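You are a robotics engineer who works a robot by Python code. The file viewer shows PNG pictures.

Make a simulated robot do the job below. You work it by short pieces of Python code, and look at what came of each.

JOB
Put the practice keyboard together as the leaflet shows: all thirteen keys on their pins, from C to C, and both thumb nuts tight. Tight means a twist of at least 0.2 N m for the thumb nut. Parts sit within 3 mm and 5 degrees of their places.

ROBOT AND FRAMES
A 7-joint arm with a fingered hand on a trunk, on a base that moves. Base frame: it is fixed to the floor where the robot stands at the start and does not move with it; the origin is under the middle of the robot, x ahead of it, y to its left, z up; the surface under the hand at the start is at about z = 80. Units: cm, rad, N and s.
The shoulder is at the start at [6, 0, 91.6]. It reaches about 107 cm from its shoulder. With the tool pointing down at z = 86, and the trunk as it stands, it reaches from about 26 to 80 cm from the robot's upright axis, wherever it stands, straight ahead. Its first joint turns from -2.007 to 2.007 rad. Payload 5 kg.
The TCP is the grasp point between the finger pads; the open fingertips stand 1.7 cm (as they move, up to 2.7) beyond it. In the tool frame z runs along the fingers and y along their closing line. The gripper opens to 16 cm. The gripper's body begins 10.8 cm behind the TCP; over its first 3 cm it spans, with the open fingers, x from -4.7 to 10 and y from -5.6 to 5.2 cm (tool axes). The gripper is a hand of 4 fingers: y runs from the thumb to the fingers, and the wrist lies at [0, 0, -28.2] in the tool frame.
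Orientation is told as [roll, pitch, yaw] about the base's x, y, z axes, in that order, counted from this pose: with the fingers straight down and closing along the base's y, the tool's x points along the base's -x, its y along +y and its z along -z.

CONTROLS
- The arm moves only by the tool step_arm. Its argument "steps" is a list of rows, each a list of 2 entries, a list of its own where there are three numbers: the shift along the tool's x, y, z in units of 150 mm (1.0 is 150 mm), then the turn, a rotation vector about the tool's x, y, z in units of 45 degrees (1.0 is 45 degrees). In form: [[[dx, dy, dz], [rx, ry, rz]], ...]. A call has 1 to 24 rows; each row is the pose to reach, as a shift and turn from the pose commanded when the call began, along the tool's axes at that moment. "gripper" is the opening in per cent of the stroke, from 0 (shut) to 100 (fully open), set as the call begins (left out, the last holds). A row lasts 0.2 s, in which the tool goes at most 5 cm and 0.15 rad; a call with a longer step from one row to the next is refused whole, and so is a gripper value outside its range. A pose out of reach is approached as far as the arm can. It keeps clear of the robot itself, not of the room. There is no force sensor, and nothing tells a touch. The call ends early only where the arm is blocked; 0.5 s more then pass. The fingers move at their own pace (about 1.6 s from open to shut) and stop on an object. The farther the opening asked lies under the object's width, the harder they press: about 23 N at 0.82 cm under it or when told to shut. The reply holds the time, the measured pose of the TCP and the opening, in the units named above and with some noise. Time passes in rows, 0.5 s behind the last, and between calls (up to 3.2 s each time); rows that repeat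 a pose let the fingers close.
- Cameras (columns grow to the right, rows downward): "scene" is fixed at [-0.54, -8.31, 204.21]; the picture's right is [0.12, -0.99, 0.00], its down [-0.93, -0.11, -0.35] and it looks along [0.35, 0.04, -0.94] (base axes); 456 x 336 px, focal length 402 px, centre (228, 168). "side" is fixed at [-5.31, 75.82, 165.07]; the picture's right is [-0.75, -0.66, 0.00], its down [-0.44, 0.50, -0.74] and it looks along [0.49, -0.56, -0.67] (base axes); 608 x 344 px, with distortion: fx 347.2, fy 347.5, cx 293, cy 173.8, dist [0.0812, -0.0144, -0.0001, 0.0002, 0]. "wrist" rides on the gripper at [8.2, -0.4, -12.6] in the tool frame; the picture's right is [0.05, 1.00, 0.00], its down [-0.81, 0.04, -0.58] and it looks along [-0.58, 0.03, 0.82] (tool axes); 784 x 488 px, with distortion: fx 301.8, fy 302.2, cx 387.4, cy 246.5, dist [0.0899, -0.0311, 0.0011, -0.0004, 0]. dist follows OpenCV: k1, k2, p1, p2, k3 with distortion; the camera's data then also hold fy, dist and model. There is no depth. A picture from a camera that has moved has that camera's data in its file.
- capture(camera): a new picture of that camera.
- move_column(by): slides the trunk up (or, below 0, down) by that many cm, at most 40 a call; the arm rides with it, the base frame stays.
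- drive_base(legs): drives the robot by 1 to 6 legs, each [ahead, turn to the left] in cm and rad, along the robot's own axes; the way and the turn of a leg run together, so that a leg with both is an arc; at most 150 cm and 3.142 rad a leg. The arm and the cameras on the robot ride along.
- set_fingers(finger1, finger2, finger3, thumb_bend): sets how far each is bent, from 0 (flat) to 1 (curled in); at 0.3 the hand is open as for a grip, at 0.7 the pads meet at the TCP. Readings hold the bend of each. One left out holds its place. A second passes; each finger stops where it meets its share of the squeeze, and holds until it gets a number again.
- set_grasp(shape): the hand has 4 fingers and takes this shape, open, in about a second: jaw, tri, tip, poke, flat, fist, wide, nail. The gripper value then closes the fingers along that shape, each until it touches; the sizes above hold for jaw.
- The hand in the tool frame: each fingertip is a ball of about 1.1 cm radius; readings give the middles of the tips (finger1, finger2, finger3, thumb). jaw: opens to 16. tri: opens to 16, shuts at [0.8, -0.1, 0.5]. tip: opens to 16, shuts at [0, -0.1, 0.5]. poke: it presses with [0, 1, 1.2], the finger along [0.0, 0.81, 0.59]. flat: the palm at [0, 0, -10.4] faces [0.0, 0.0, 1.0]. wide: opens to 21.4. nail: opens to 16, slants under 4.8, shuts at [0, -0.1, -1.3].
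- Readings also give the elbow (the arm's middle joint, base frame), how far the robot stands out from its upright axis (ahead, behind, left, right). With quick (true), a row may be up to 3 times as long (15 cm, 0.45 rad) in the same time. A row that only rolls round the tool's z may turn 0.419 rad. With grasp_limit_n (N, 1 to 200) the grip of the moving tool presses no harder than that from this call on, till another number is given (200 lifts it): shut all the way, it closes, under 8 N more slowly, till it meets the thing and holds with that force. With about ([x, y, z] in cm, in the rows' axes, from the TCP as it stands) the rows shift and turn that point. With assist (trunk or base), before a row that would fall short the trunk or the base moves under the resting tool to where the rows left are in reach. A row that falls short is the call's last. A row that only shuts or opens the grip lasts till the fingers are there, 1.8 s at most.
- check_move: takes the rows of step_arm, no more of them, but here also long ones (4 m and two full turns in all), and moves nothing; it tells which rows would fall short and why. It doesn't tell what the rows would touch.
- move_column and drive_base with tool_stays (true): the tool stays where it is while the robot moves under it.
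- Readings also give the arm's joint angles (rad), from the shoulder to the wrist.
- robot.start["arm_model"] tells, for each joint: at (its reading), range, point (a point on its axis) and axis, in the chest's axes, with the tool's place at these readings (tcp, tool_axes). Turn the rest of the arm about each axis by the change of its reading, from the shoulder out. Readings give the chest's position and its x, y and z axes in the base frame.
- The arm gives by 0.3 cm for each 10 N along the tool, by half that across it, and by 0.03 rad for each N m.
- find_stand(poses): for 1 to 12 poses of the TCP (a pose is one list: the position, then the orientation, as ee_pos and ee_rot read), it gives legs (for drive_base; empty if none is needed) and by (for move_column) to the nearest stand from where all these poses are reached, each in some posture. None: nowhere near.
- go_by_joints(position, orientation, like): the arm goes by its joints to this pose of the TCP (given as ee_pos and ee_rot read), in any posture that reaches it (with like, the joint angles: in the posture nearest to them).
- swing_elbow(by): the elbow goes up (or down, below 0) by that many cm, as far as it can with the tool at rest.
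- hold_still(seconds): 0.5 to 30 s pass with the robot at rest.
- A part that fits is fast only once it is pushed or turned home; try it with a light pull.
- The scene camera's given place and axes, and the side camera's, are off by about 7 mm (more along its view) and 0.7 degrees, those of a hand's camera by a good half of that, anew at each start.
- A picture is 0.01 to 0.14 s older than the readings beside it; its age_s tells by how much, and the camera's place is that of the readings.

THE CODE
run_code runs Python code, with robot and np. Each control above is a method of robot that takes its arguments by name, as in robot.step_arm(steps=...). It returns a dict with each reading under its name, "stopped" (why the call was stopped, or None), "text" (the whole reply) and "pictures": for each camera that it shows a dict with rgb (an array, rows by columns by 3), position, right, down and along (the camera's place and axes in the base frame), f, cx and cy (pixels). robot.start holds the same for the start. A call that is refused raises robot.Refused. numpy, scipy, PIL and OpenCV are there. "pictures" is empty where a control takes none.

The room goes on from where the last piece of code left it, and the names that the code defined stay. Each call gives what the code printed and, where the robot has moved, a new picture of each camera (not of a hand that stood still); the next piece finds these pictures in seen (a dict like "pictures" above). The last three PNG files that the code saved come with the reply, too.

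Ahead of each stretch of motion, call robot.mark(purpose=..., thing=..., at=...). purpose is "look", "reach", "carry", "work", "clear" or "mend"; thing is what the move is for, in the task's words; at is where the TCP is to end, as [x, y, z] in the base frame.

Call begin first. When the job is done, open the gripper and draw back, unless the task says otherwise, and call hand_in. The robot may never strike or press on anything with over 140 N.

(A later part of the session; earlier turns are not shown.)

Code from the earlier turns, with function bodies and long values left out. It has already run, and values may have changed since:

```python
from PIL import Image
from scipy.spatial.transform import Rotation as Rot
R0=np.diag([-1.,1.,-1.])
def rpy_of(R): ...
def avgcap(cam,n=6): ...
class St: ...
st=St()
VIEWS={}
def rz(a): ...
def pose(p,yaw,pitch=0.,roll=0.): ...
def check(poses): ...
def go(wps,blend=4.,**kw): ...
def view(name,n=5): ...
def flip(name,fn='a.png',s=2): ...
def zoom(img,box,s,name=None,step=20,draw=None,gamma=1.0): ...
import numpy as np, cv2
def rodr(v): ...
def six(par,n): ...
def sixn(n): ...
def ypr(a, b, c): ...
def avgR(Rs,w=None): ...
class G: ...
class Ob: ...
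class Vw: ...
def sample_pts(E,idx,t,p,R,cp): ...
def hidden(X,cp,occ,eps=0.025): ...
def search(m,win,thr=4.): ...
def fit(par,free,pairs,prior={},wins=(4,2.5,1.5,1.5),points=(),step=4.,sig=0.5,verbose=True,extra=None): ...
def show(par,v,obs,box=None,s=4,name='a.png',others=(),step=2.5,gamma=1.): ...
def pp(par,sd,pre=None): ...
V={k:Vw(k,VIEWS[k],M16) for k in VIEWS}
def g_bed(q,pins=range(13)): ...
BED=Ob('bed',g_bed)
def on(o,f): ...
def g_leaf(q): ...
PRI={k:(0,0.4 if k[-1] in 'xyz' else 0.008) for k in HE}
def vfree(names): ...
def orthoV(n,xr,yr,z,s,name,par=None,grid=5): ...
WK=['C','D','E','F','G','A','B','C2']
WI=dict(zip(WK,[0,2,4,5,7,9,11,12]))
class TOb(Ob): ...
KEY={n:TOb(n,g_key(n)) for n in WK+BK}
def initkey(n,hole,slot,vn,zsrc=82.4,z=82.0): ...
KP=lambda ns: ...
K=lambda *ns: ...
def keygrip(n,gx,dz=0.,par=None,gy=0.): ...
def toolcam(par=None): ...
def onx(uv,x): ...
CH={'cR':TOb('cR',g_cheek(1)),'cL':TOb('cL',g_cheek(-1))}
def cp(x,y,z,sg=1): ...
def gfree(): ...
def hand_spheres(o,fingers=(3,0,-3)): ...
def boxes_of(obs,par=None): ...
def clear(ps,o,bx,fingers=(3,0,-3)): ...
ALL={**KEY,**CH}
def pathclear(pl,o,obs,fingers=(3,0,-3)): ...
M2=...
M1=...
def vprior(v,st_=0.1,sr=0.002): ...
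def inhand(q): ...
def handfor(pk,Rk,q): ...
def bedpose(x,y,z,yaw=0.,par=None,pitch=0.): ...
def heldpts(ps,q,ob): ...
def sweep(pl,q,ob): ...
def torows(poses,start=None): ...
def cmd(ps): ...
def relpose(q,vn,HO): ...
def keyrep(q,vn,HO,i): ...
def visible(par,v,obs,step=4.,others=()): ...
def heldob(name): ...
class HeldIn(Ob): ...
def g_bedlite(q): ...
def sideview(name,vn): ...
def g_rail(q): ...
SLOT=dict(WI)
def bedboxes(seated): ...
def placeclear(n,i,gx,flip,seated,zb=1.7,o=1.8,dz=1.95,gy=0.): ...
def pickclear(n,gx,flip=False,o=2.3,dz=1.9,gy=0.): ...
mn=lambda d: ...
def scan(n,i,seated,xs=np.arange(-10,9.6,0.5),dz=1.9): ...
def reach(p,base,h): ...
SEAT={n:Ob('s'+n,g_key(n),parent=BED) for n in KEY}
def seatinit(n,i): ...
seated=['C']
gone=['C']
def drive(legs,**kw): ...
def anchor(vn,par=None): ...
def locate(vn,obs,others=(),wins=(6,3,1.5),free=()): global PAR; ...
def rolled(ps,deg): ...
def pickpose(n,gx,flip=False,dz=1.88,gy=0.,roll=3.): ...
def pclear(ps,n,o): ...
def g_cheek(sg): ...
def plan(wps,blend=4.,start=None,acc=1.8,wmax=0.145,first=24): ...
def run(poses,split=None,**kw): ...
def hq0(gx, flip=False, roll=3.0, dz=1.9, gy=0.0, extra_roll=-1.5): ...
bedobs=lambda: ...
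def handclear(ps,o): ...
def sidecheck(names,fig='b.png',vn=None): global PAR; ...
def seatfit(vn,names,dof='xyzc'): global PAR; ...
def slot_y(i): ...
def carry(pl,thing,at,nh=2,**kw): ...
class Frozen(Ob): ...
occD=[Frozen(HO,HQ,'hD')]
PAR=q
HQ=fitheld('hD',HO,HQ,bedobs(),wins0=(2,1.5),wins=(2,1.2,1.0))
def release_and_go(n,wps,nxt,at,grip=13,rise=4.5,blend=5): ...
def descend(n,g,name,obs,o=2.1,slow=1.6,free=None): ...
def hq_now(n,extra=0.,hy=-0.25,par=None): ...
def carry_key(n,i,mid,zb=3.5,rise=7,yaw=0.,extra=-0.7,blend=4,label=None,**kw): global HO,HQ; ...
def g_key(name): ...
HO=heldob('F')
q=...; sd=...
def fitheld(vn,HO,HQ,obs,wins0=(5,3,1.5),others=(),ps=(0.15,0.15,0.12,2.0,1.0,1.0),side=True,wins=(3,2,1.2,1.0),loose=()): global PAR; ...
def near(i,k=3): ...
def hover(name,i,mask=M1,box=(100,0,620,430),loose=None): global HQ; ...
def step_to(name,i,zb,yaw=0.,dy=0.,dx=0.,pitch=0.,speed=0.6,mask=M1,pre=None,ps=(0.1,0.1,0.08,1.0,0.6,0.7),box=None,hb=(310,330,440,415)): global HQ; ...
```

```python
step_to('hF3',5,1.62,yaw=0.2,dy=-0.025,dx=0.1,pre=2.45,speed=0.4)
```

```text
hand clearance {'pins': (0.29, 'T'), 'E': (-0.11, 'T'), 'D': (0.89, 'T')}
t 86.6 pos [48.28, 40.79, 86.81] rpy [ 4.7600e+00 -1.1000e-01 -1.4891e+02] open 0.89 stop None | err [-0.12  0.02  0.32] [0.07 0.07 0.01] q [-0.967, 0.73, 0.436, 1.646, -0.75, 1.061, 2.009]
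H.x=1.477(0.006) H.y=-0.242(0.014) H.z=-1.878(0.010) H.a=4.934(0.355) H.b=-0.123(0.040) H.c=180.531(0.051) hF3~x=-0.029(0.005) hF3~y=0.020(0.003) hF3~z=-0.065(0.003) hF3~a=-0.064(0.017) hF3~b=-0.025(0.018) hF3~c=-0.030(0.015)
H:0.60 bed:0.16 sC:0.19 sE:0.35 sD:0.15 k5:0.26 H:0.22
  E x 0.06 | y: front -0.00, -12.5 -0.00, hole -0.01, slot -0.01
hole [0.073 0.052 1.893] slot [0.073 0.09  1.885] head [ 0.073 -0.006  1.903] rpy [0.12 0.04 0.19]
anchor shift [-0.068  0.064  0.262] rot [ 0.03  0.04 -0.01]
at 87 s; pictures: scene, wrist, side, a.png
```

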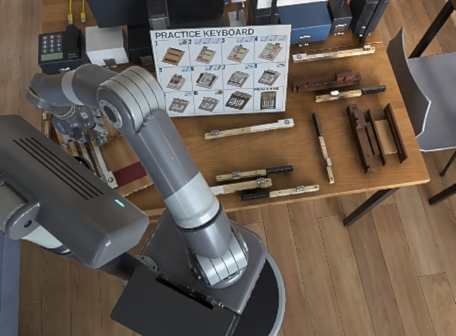

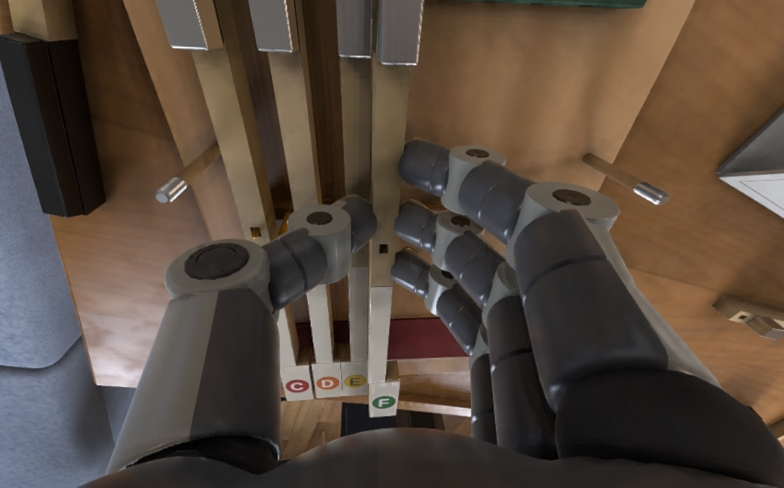

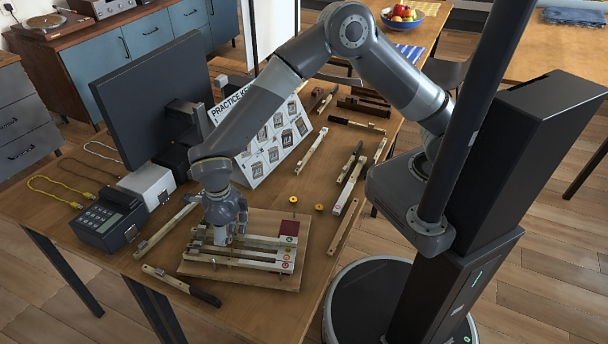

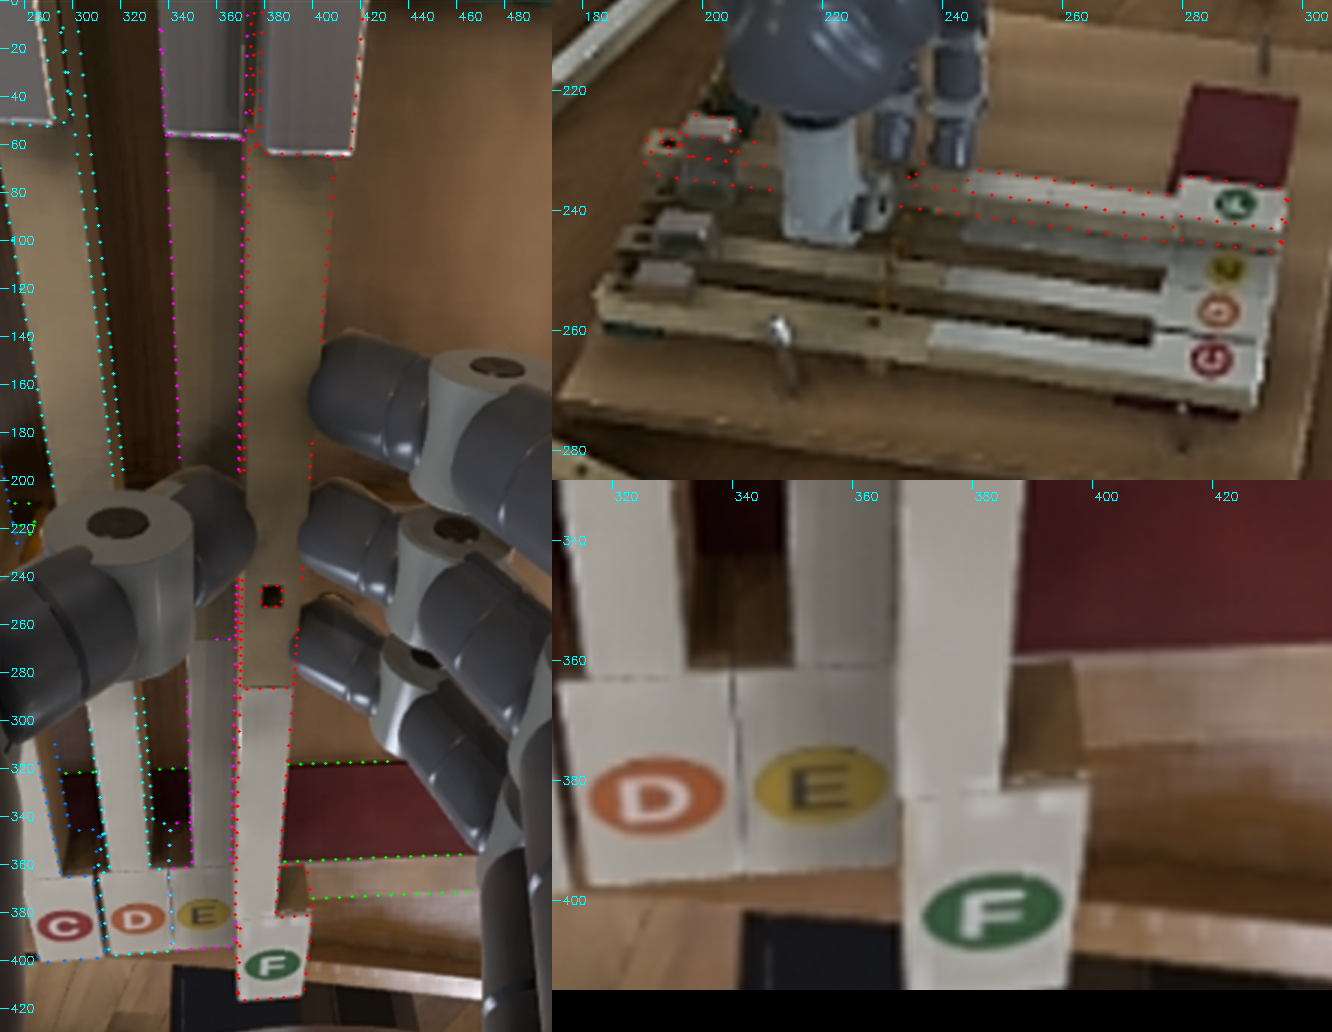

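```python
step_to('hF4',5,1.62,yaw=0.15,dy=-0.025,dx=0.1,speed=0.3)
```

```text
hand clearance {'pins': (0.29, 'T'), 'E': (-0.12, 'T'), 'D': (0.88, 'T')}
t 87.0 pos [48.27, 40.8, 86.78] rpy [ 4.7000e+00 -1.1000e-01 -1.4891e+02] open 0.95 stop None | err [-0.12  0.01  0.3 ] [0.18 0.15 0.05] q [-0.965, 0.73, 0.438, 1.648, -0.749, 1.058, 2.009]
H.x=1.479(0.006) H.y=-0.232(0.012) H.z=-1.872(0.010) H.a=5.578(0.314) H.b=-0.086(0.040) H.c=180.319(0.043) hF4~x=-0.022(0.004) hF4~y=-0.045(0.003) hF4~z=-0.013(0.003) hF4~a=-0.048(0.016) hF4~b=-0.032(0.017) hF4~c=-0.026(0.014)
H:0.38 bed:0.14 sC:0.18 sE:0.31 sD:0.15 k5:0.26 H:0.23
  E x 0.05 | y: front -0.01, -12.5 -0.01, hole -0.01, slot -0.01
hole [0.077 0.048 1.879] slot [0.077 0.054 1.875] head [0.077 0.039 1.885] rpy [0.94 0.02 0.03]
anchor shift [-0.057  0.053  0.251] rot [0.25 0.15 0.09]
at 87 s; pictures: scene, wrist, side, a.png
```

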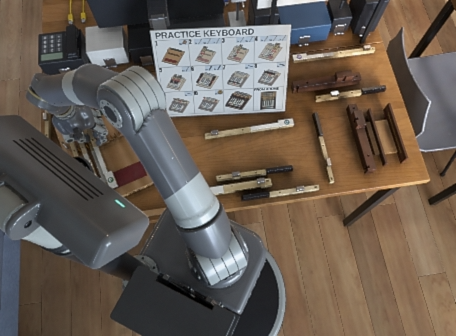

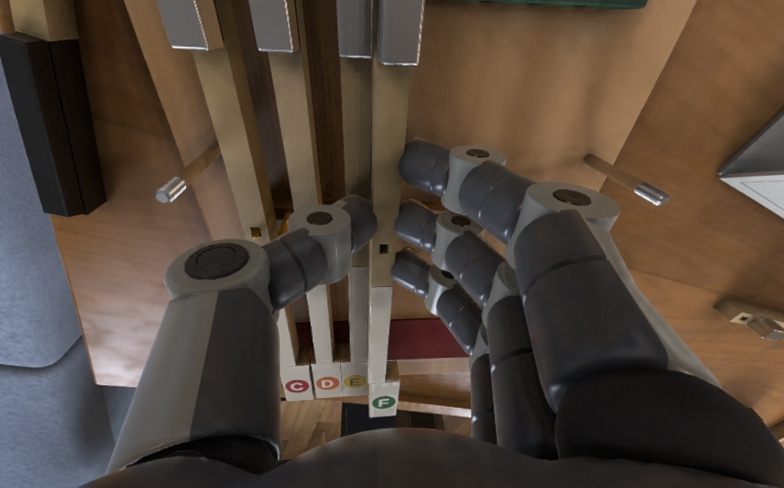

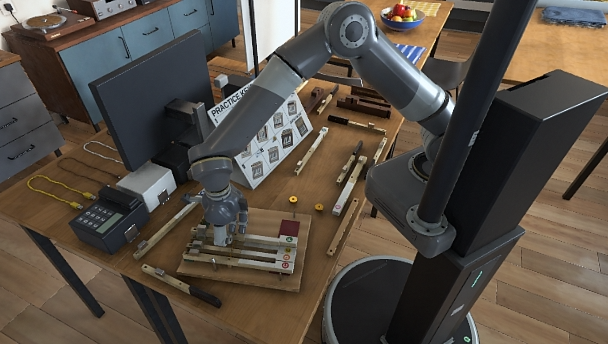

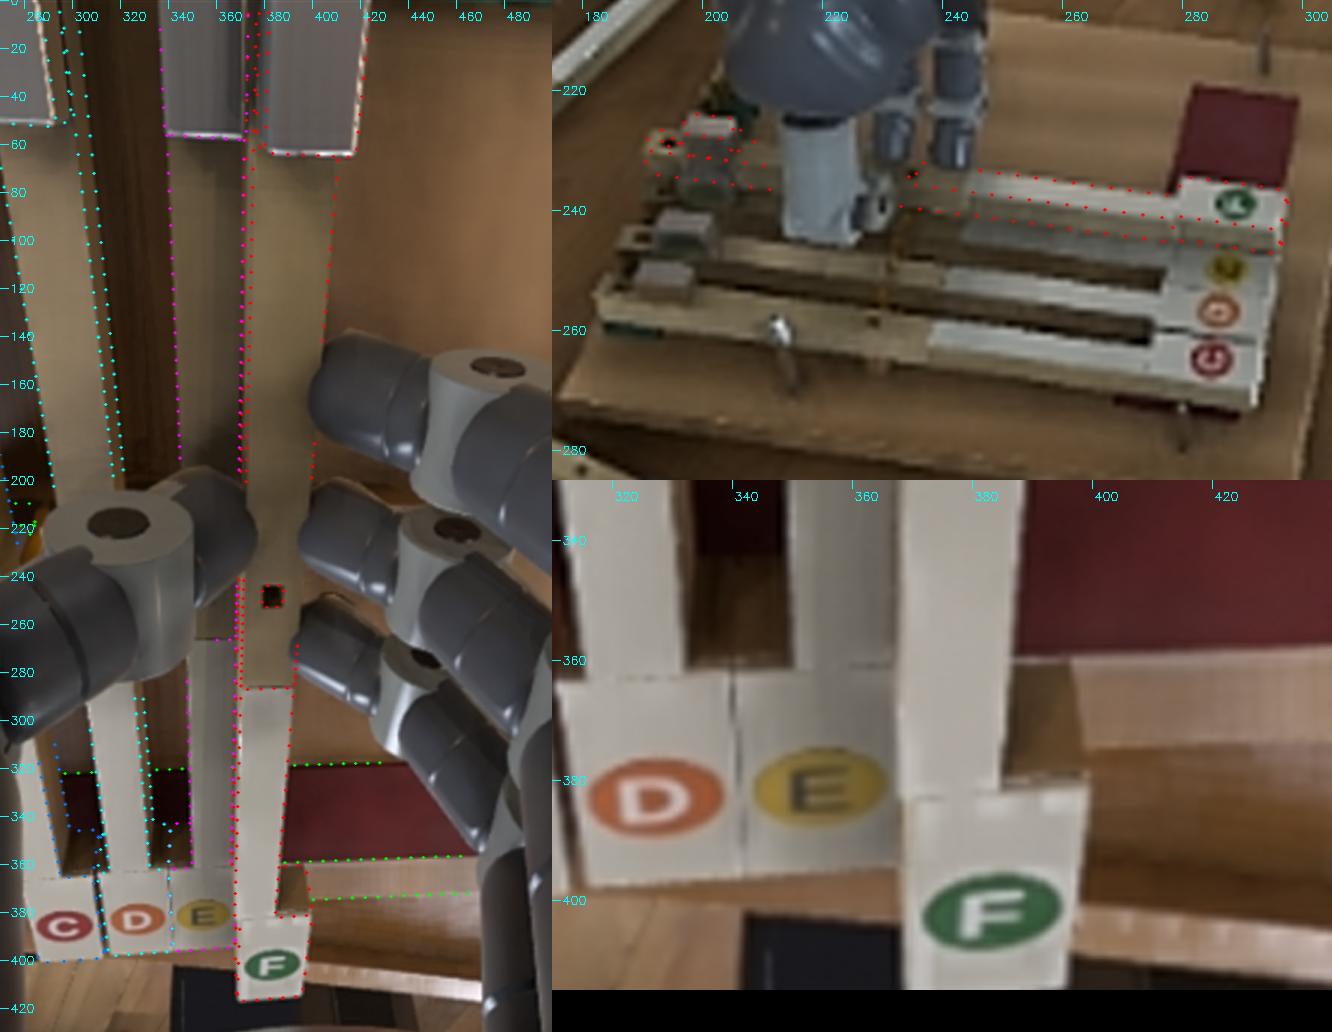

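```python
def nudge(dx,dy,dz,yaw=0.):
    Rb=BED.T(PAR)[1];return run([(st.p+Rb@np.array([dx,dy,dz]),rz(np.radians(yaw))@st.R)])
def relook(name,i,mask=M1,hb=(310,330,440,415),box=None):
    global HQ
    view(name,5);V[name]=Vw(name,VIEWS[name],mask)
    HQ=fitheld(name,HO,HQ,bedobs(),wins0=(4,2,1.5),ps=(0.1,0.1,0.08,1.0,0.6,0.7),wins=(2.5,1.5,1.2,1.0),loose=near(i,2));keyrep(HQ,name,HO,i);anchor(name)
    a=show(HQ,V[name],[HO]+bedobs(),box or (270,0,500,430),2.4,None,step=5);b=show(HQ,V[name+'s'],[HeldIn(HO,name)],(175,205,305,285),6,None,step=3)
    c=zoom(V[name].img,hb,6,None)
    b=np.vstack([b,c]);Hh=max(a.shape[0],b.shape[0]);pad=lambda x:np.pad(x,((0,Hh-x.shape[0]),(0,0),(0,0)))
    Image.fromarray(np.hstack([pad(a),pad(b)])).save('a.png')
nudge(0.013,0.06,0.47,0.1);relook('hF5',5)
```

```text
t 87.6 pos [48.27, 40.8, 86.81] rpy [ 5.1000e+00 -1.1000e-01 -1.4874e+02] open 0.94 stop None | err [-0.04 -0.1  -0.39] [-0.41 -0.21  0.03] q [-0.97, 0.728, 0.435, 1.648, -0.752, 1.061, 2.012]
H.x=1.475(0.006) H.y=-0.240(0.012) H.z=-1.871(0.010) H.a=5.896(0.316) H.b=-0.141(0.040) H.c=180.318(0.043) hF5~x=0.044(0.005) hF5~y=-0.030(0.003) hF5~z=-0.050(0.003) hF5~a=0.212(0.016) hF5~b=0.273(0.017) hF5~c=-0.051(0.014)
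H:0.39 bed:0.15 sC:0.19 sE:0.25 sD:0.17 k5:0.25 H:0.21
  E x 0.06 | y: front -0.02, -12.5 -0.01, hole -0.01, slot -0.01
hole [0.08  0.047 1.892] slot [0.079 0.055 1.878] head [0.08  0.034 1.912] rpy [1.25 0.07 0.04]
anchor shift [ 0.026 -0.064 -0.46 ] rot [-0.06  0.08 -0.09]
at 88 s; pictures: scene, wrist, side, a.png
```

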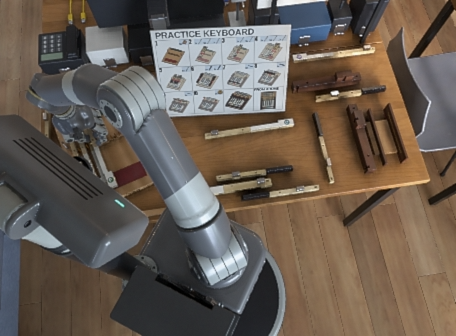

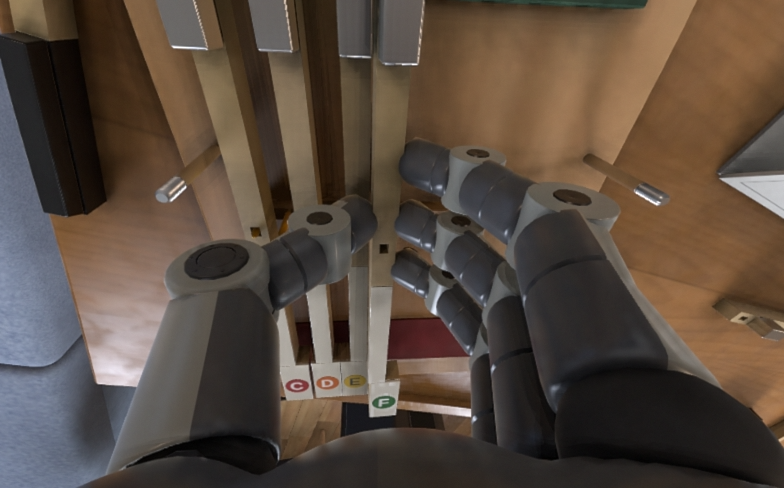

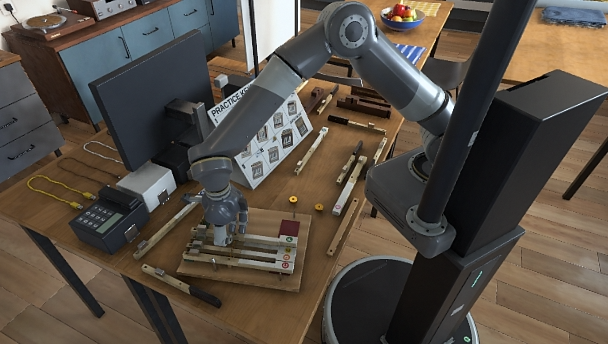

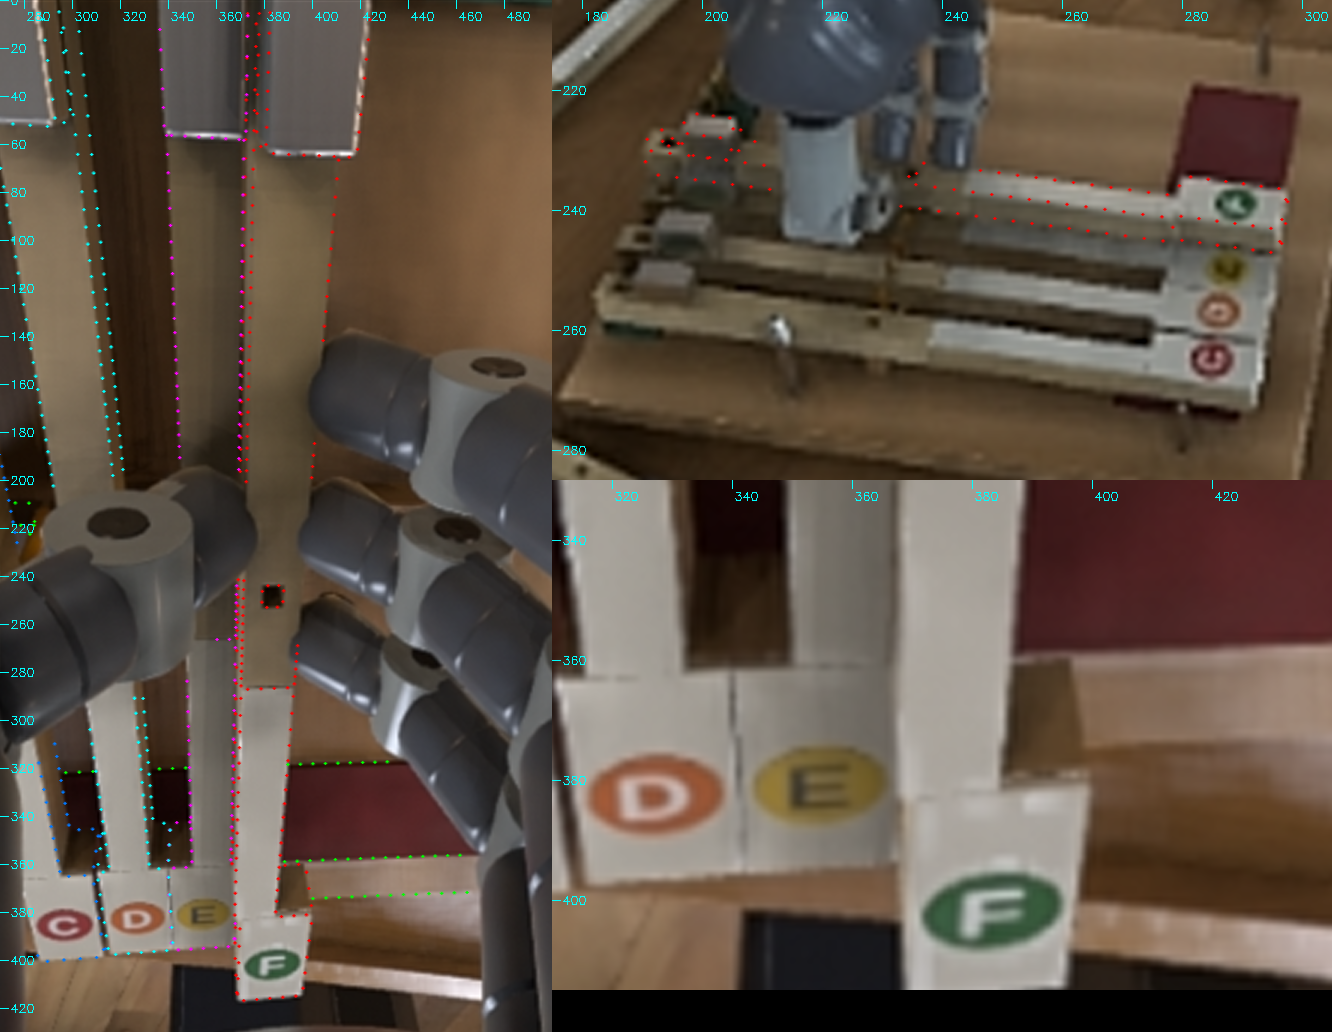

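```python
nudge(0.06,-0.04,0.07,0.12);relook('hF6',5)
```

```text
t 87.9 pos [48.29, 40.8, 86.81] rpy [ 5.2100e+00 -1.1000e-01 -1.4874e+02] open 0.95 stop None | err [-0.12 -0.03 -0.01] [-0.45 -0.35  0.  ] q [-0.972, 0.728, 0.433, 1.648, -0.754, 1.063, 2.012]
H.x=1.479(0.006) H.y=-0.241(0.012) H.z=-1.870(0.010) H.a=5.969(0.308) H.b=-0.073(0.040) H.c=180.336(0.043) hF6~x=-0.039(0.005) hF6~y=0.049(0.003) hF6~z=-0.035(0.003) hF6~a=0.086(0.016) hF6~b=-0.077(0.017) hF6~c=-0.054(0.015)
H:0.43 bed:0.13 sC:0.18 sE:0.30 sD:0.15 k5:0.29 H:0.25
  E x 0.05 | y: front -0.02, -12.5 -0.02, hole -0.01, slot -0.00
hole [0.081 0.053 1.897] slot [0.081 0.064 1.92 ] head [0.081 0.036 1.862] rpy [ 0.88 -0.11  0.06]
anchor shift [-0.084  0.018 -0.059] rot [-0.25 -0.45 -0.12]
at 88 s; pictures: scene, wrist, side, a.png
```

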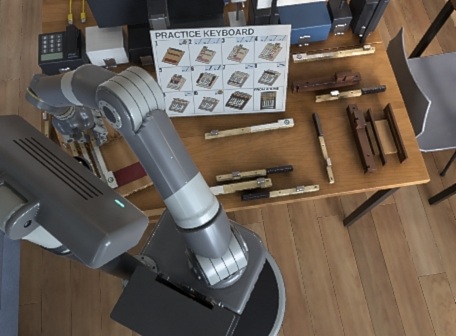

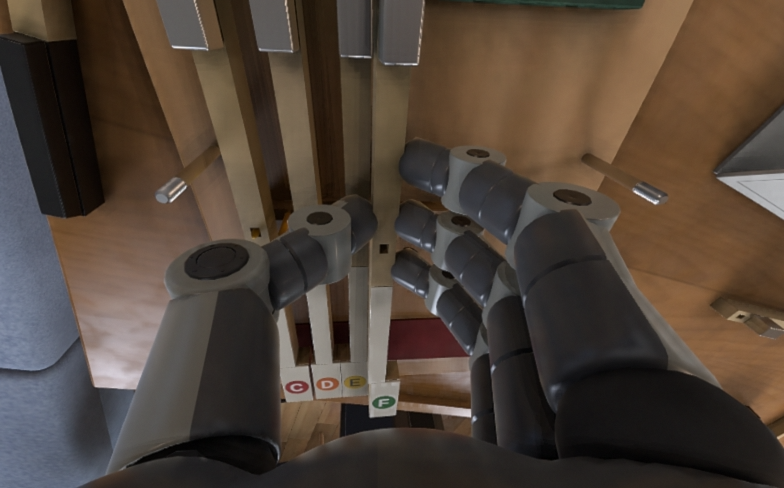

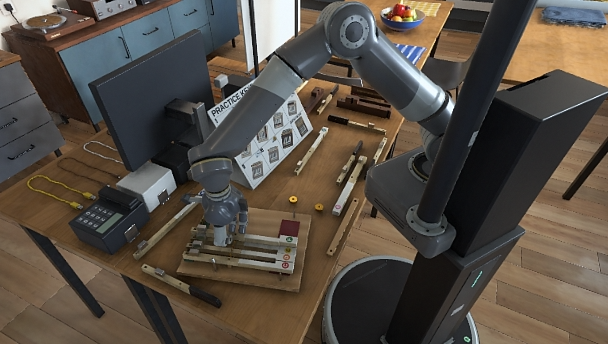

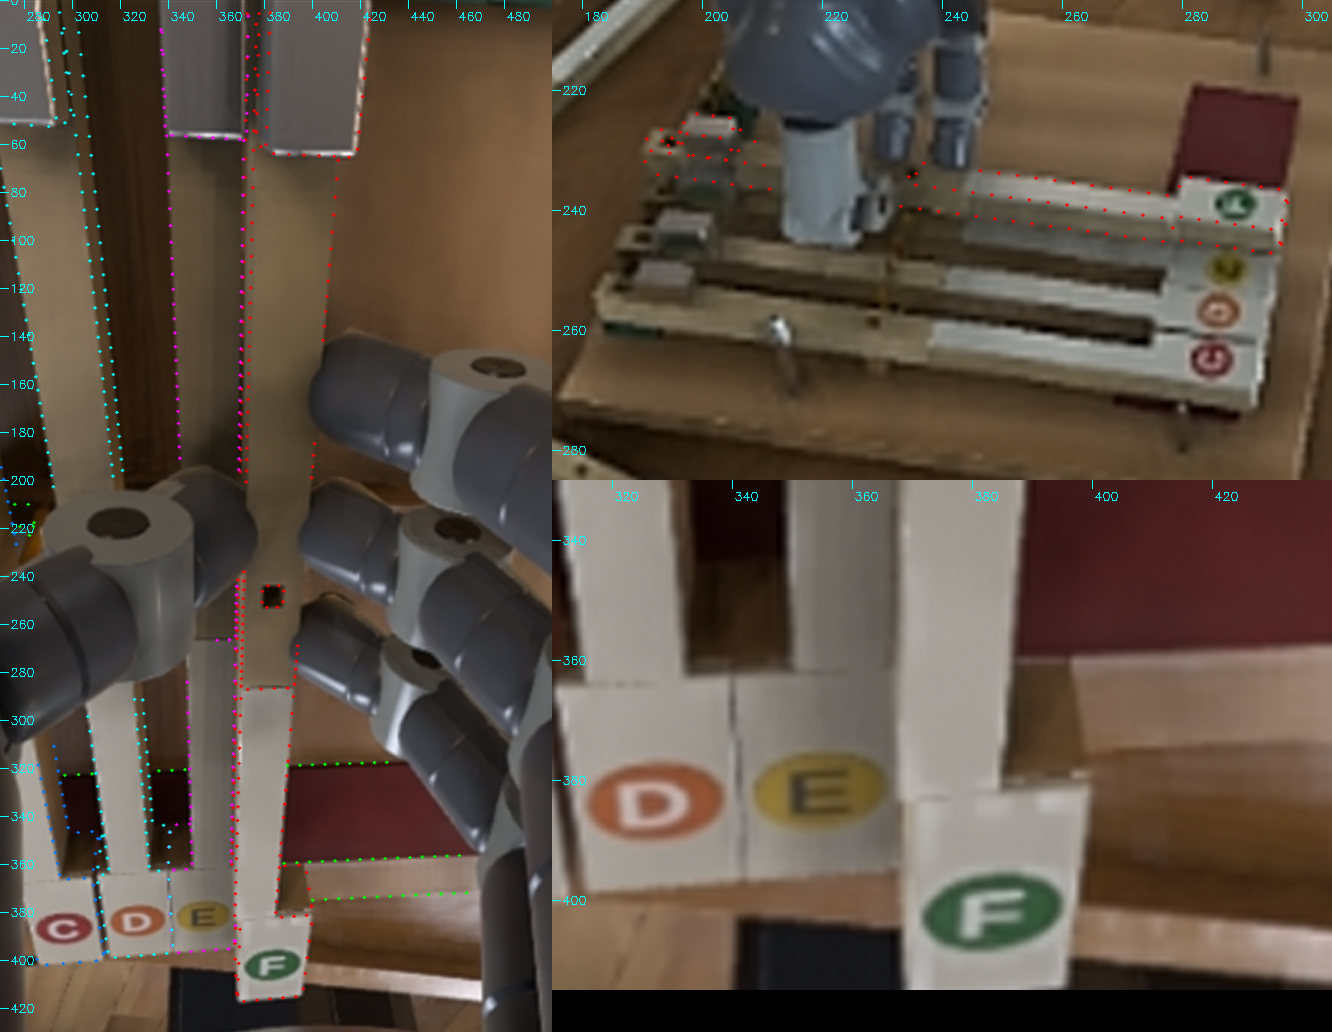

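```python
import inspect
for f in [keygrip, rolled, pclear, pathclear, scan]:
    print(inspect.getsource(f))
print({k:np.round(ALL[k].T(PAR)[0],2) for k in ALL})
for flip in (0,1):
    for gx in (-1.5,1.5):
        g=pickpose('G',gx,flip,gy=-0.15 if flip else 0.15,roll=3.);print(flip,gx,np.round(g[0],2),np.round(np.degrees(rpy_of(g[1])),1),pclear(g,'G',2.1))
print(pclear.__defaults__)
```

```text
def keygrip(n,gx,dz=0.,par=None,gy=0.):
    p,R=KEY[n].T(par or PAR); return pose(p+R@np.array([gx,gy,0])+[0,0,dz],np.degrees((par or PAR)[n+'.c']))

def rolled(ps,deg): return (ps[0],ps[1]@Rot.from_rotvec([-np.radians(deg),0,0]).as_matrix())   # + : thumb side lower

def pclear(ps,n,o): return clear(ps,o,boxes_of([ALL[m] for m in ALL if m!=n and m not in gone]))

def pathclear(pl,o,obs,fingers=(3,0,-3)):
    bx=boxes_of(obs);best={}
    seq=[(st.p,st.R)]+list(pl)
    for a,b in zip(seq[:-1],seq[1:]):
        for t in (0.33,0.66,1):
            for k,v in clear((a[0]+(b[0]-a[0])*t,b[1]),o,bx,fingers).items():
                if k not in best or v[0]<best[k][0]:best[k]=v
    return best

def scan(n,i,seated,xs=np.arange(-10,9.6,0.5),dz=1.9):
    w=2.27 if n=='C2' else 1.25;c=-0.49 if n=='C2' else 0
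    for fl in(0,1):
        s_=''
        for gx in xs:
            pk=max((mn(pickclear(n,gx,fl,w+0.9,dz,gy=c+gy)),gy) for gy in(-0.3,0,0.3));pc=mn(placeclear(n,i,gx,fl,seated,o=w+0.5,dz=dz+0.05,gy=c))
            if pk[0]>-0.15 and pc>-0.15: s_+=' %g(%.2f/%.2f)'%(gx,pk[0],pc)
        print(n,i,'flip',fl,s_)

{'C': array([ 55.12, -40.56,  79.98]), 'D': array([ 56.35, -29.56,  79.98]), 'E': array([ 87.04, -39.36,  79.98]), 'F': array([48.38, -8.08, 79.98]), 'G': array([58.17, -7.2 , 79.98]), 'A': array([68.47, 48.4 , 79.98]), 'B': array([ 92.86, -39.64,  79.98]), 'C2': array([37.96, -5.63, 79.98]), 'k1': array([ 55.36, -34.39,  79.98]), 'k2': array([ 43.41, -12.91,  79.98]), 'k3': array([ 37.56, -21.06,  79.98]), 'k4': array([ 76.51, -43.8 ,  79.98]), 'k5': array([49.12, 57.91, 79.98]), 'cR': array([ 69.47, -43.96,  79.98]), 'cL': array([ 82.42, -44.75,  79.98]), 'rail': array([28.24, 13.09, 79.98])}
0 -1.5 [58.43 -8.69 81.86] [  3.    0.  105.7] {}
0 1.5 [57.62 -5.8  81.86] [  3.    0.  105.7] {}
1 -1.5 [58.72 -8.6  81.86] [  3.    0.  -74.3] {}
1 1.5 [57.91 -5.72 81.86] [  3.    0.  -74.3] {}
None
at 88 s; pictures: none, as the robot has not moved
```

```python
p=avgcap('scene',4);Image.fromarray(zoom(p['rgb'],(0,0,456,336),3,None)).save('a.png')
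p=avgcap('side',4);Image.fromarray(zoom(p['rgb'],(100,60,520,344),3,None)).save('b.png')
p=avgcap('wrist',2);Image.fromarray(zoom(p['rgb'],(0,0,784,488),1.6,None)).save('c.png')
```

```text
at 88 s; pictures: a.png, b.png, c.png
```

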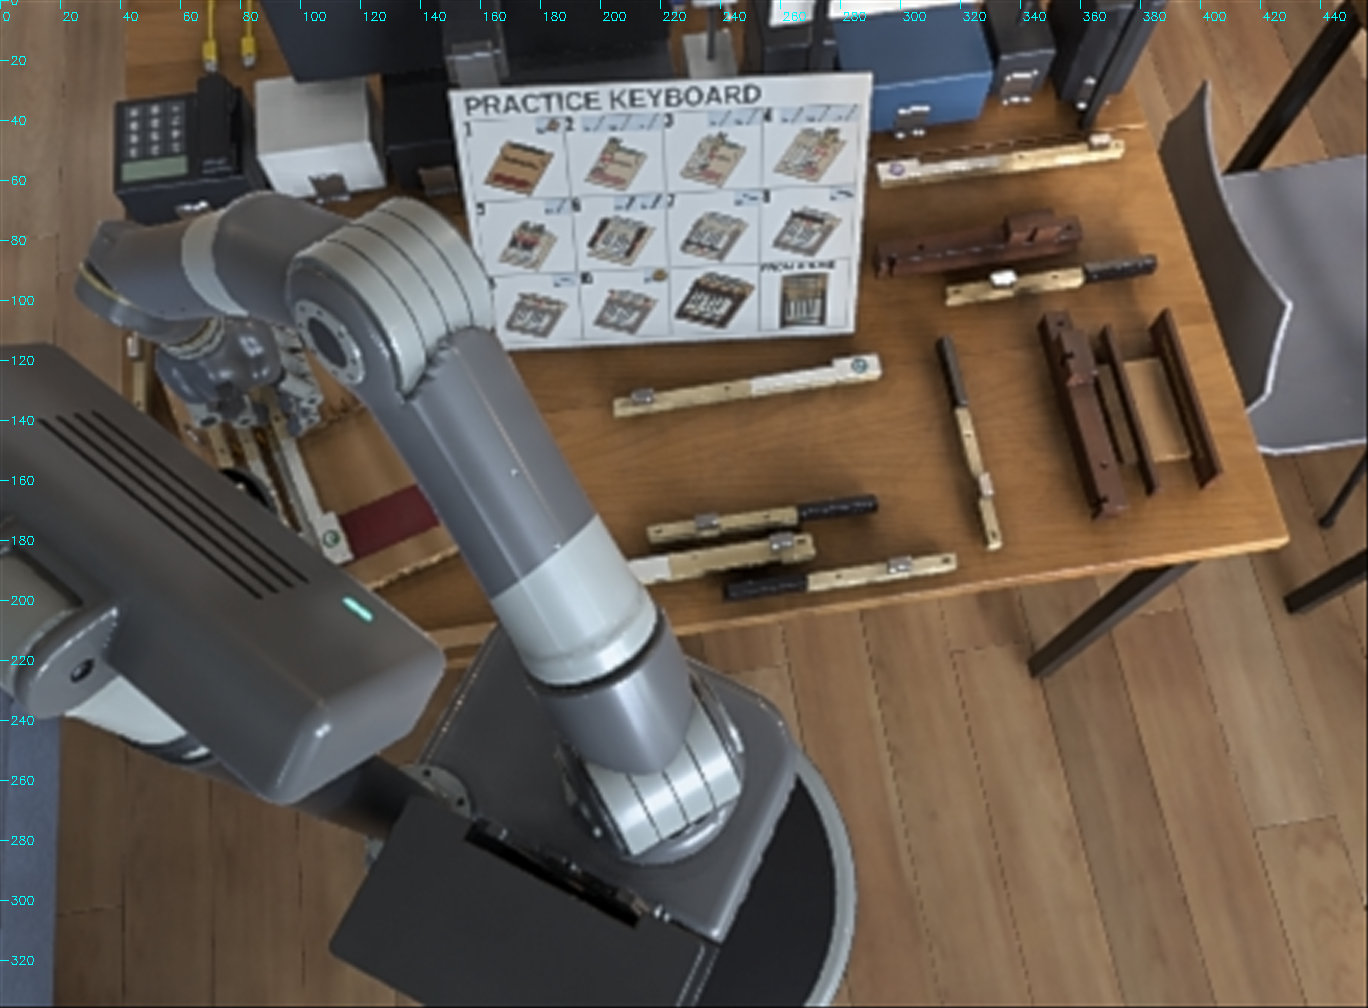

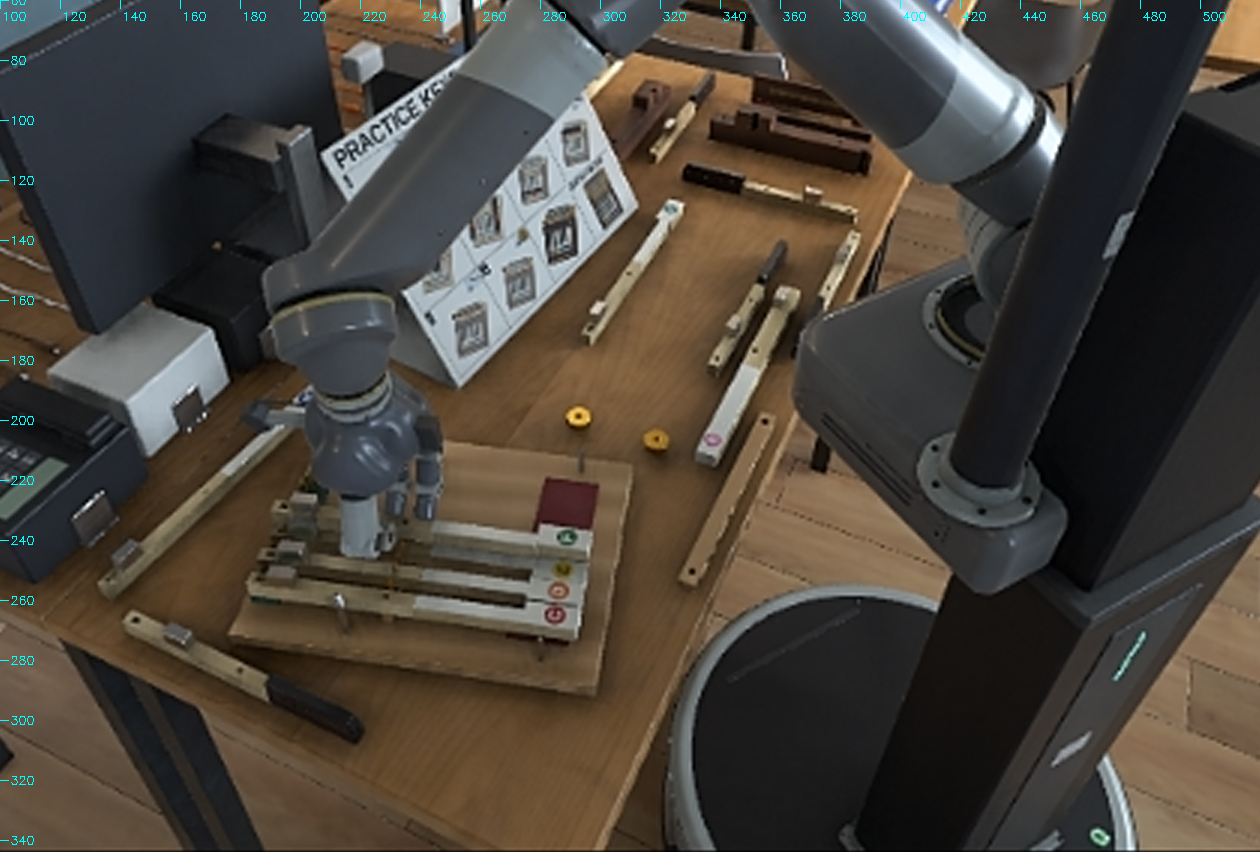

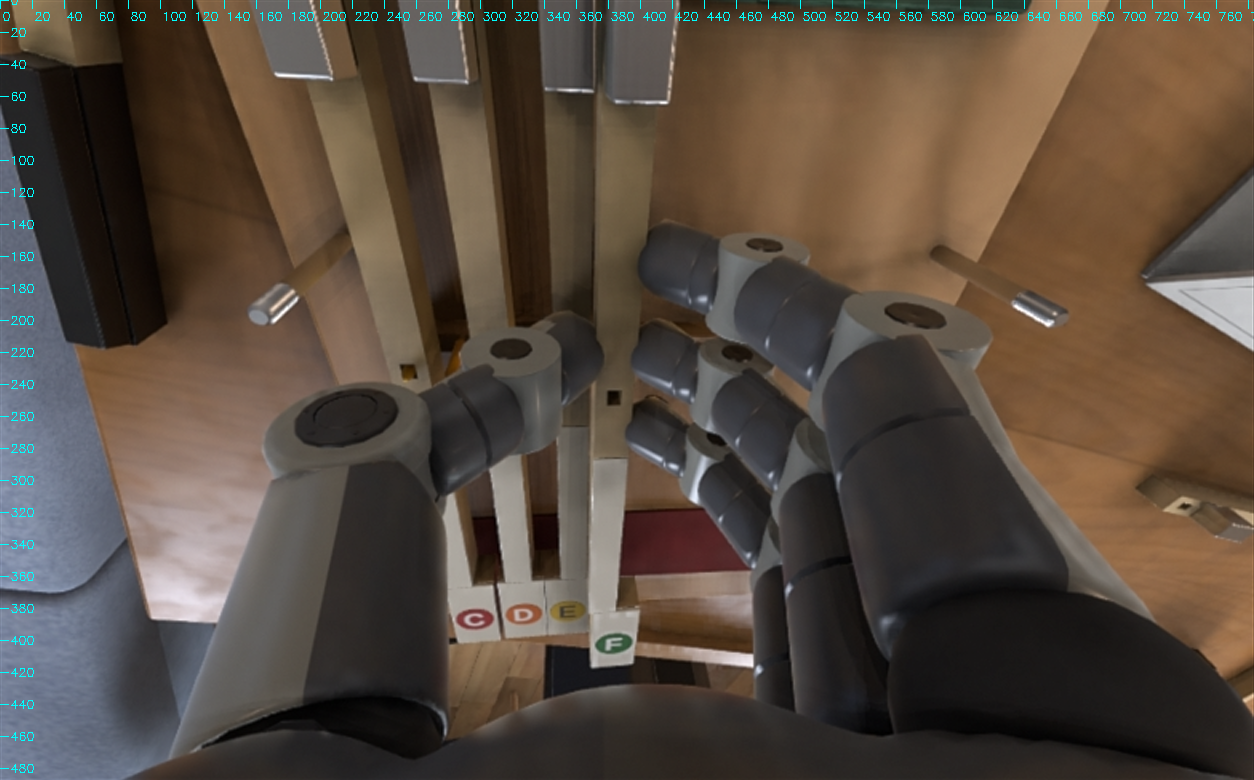

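```python
g=pickpose('G',1.5,1,gy=-0.15,roll=3.,dz=1.92)
hv=(g[0]+[0,0,5],g[1])
mid=pose([52,18,92.5],-112,0,3)
wps=[mid,(hv[0]+[0,0,2.5],hv[1]),(*hv,2.5)]
pl=plan([(st.p+[0,0,4.5],st.R)]+wps,blend=5,first=23);sweep(pl,HQ,HO)
r=release_and_go('key F',wps,'key G',g[0])
if r is not None:
    seated.append('F');seatinit('F',5)
    sidecheck(['C','D','E','F'])
    view('pG',4);V['pG']=Vw('pG',VIEWS['pG'],M2)
    Image.fromarray(zoom(V['pG'].img,(0,0,784,488),1.6,None)).save('a.png')
```

```text
held part/hand to leaflet 3.7, to shoulder axis 30.4
14 rows; check: every row is in reach
fingertips at the last pose, as now bent (base frame): [[58.6, -2.6, 86.5], [59.4, -5.5, 86.4], [60.2, -8.3, 86.5], [56.5, -6.3, 86.6]]
t 89.2 pos [48.48, 40.63, 86.85] rpy [ 5.210e+00  6.000e-02 -1.488e+02] open 1.96 stop None | err [ 0.16 -0.22  0.06] [-0.11 -0.05  0.06] q [-0.972, 0.728, 0.431, 1.646, -0.756, 1.063, 2.012]
t 92.4 pos [58.11, -5.88, 87.05] rpy [ 2.640e+00  6.000e-02 -7.414e+01] open 1.92 stop None | err [ 0.2  -0.16  0.15] [-0.04  0.37  0.18] q [0.253, 0.49, 0.642, 2.138, -0.668, 0.71, -0.079]
C height at head -0.14, balance -0.03, rear 0.06
D height at head -0.08, balance -0.02, rear 0.02
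E height at head -0.20, balance -0.08, rear 0.00
F height at head 0.12, balance 0.03, rear -0.04
at 92 s; pictures: scene, wrist, side, b.png, a.png
```

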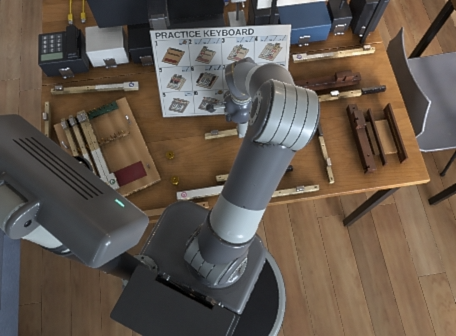

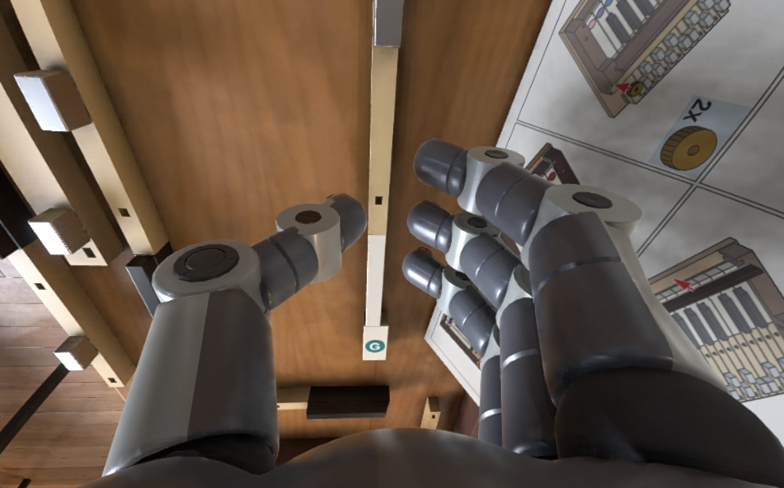

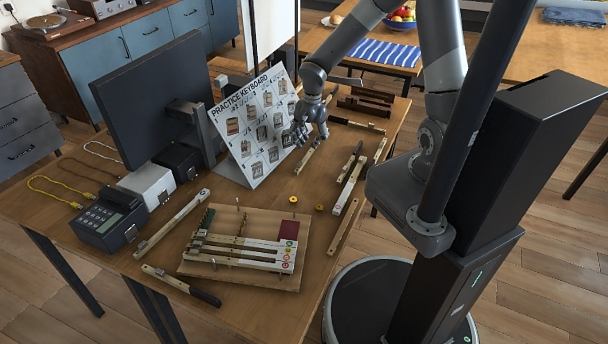

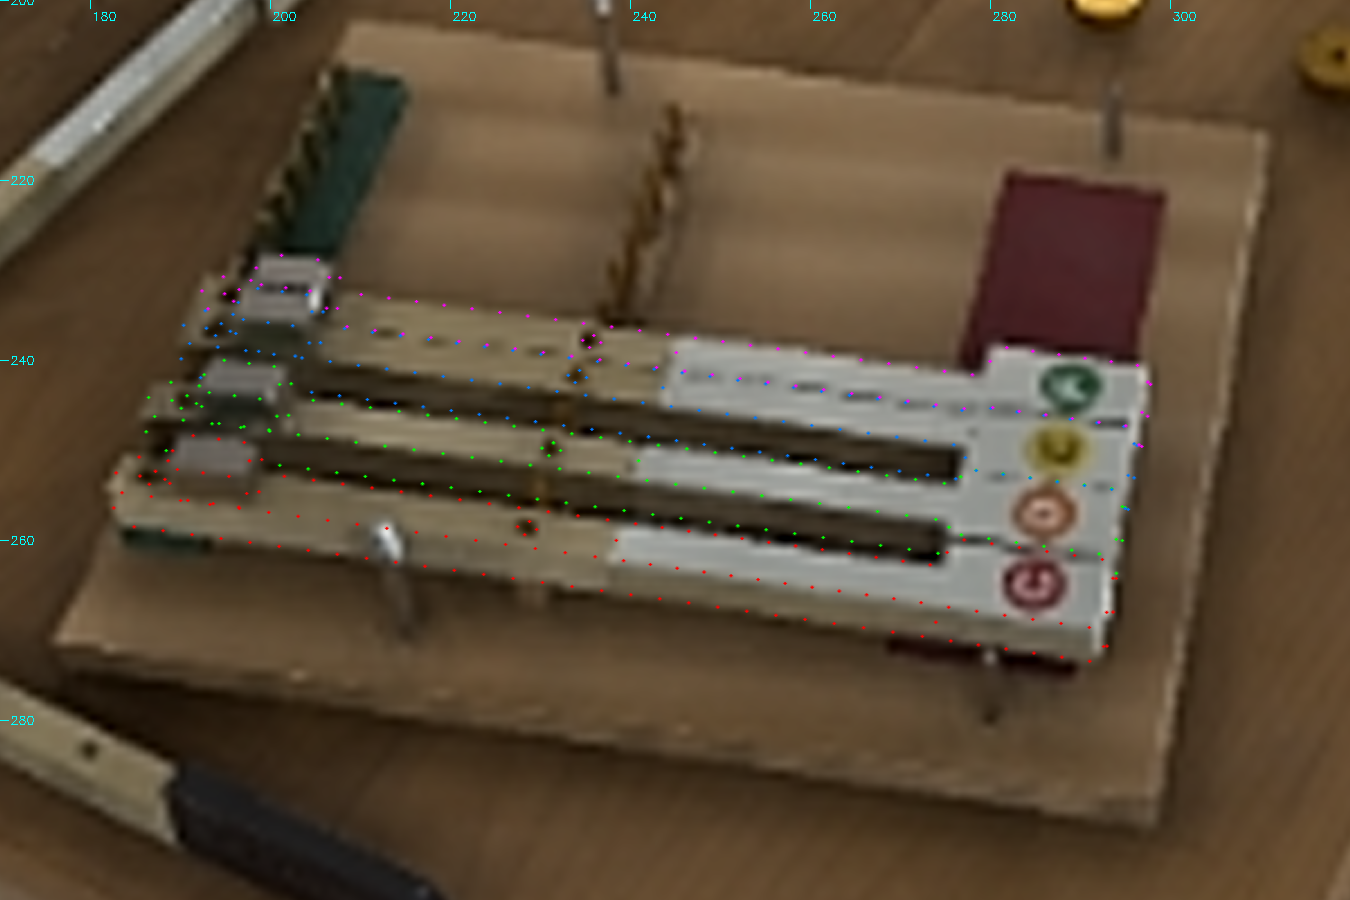

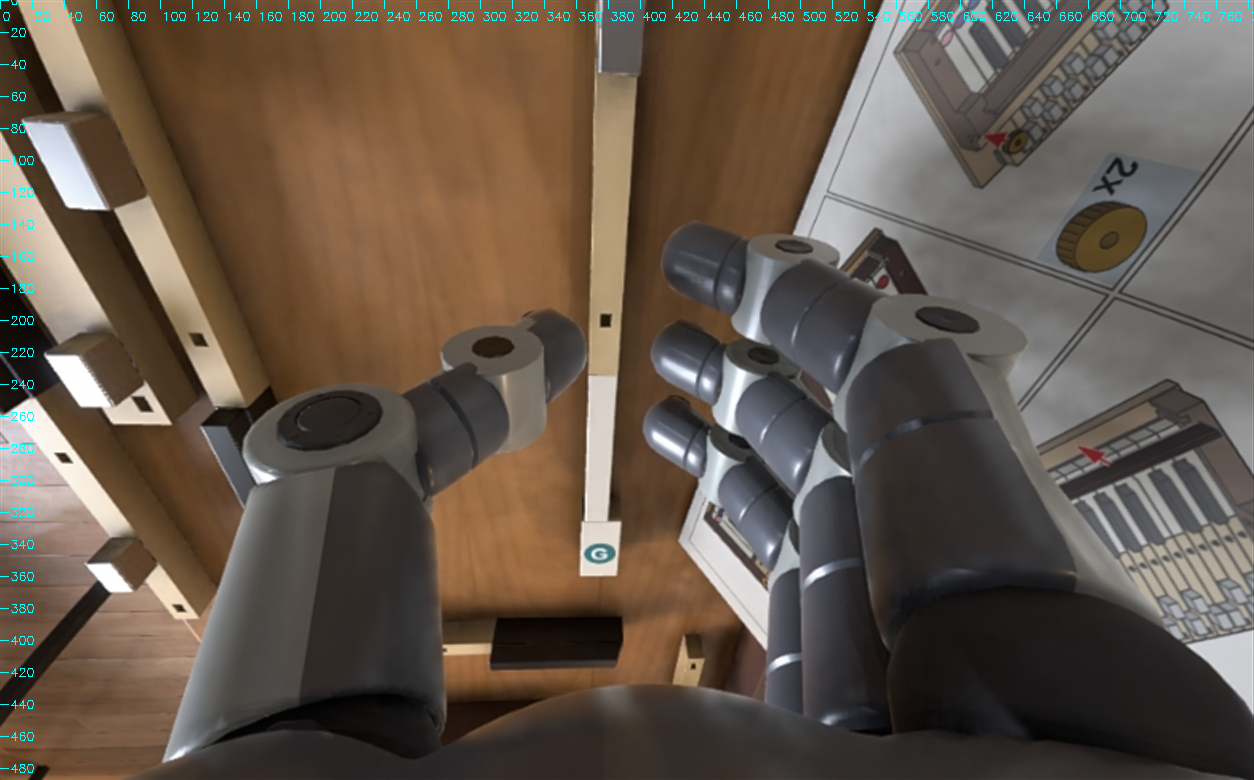

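```python
obs=K('G','k2','C2','k3','k1')
locate('pG',obs,free=['G'])
g=pickpose('G',1.5,1,gy=-0.15,roll=3.,dz=1.86)
descend('G',g,'gG',obs)
show(PAR,V['gG'],obs,(0,0,784,488),1.7,'a.png',step=4)
```

```text
pG/G n=280 med 0.19 in0.5 0.92;  pG/k2 n=173 med 0.13 in0.5 0.89;  pG/C2 n=112 med 0.15 in0.5 0.77;  pG/k3 n=116 med 0.14 in0.5 0.88;  pG/k1 n=83 med 0.31 in0.5 0.81;
moved {'G.x': -0.02, 'G.y': 0.01, 'G.c': 0.1}
pG~x=-0.089(0.018) pG~y=-0.027(0.019) pG~z=0.047(0.025) pG~a=0.015(0.049) pG~b=-0.068(0.029) pG~c=0.085(0.044)
anchor shift [ 0.073 -0.136  0.183] rot [-0.02  0.36  0.22]
clear {}
4 rows; check: every row is in reach
fingertips at the last pose, as now bent (base frame): [[59.3, -2.2, 81.1], [60.1, -5.1, 81.1], [60.9, -8.0, 81.2], [55.8, -6.3, 81.2]]
t 93.6 pos [57.8, -5.68, 82.0] rpy [  2.75  -0.4  -74.2 ] open 2.01 stop None | err [-0.08  0.02  0.26] [-0.45  0.13  0.02] q [0.15, 0.583, 0.532, 2.149, -0.75, 0.581, 0.066]
  gG/G n=336 med 0.23 in0.5 0.76;  gG/k2 n=129 med 0.11 in0.5 0.88;  gG/C2 n=40 med 0.38 in0.5 0.60;  gG/k3 n=59 med 0.19 in0.5 0.81;  gG/k1 n=10 med 0.56 in0.5 0.40;
moved {'G.x': -0.01, 'G.y': 0.01, 'G.c': -0.02}
gG~x=0.020(0.020) gG~y=-0.045(0.027) gG~z=-0.060(0.020) gG~a=-0.087(0.042) gG~b=-0.155(0.044) gG~c=0.108(0.051)
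anchor shift [-0.    -0.011  0.217] rot [-0.6  -0.06  0.08]
TCP in part frame [ 1.47 -0.15  1.98] rpy [  2.89  -0.59 -74.14]
at 94 s; pictures: scene, wrist, side, a.png
```

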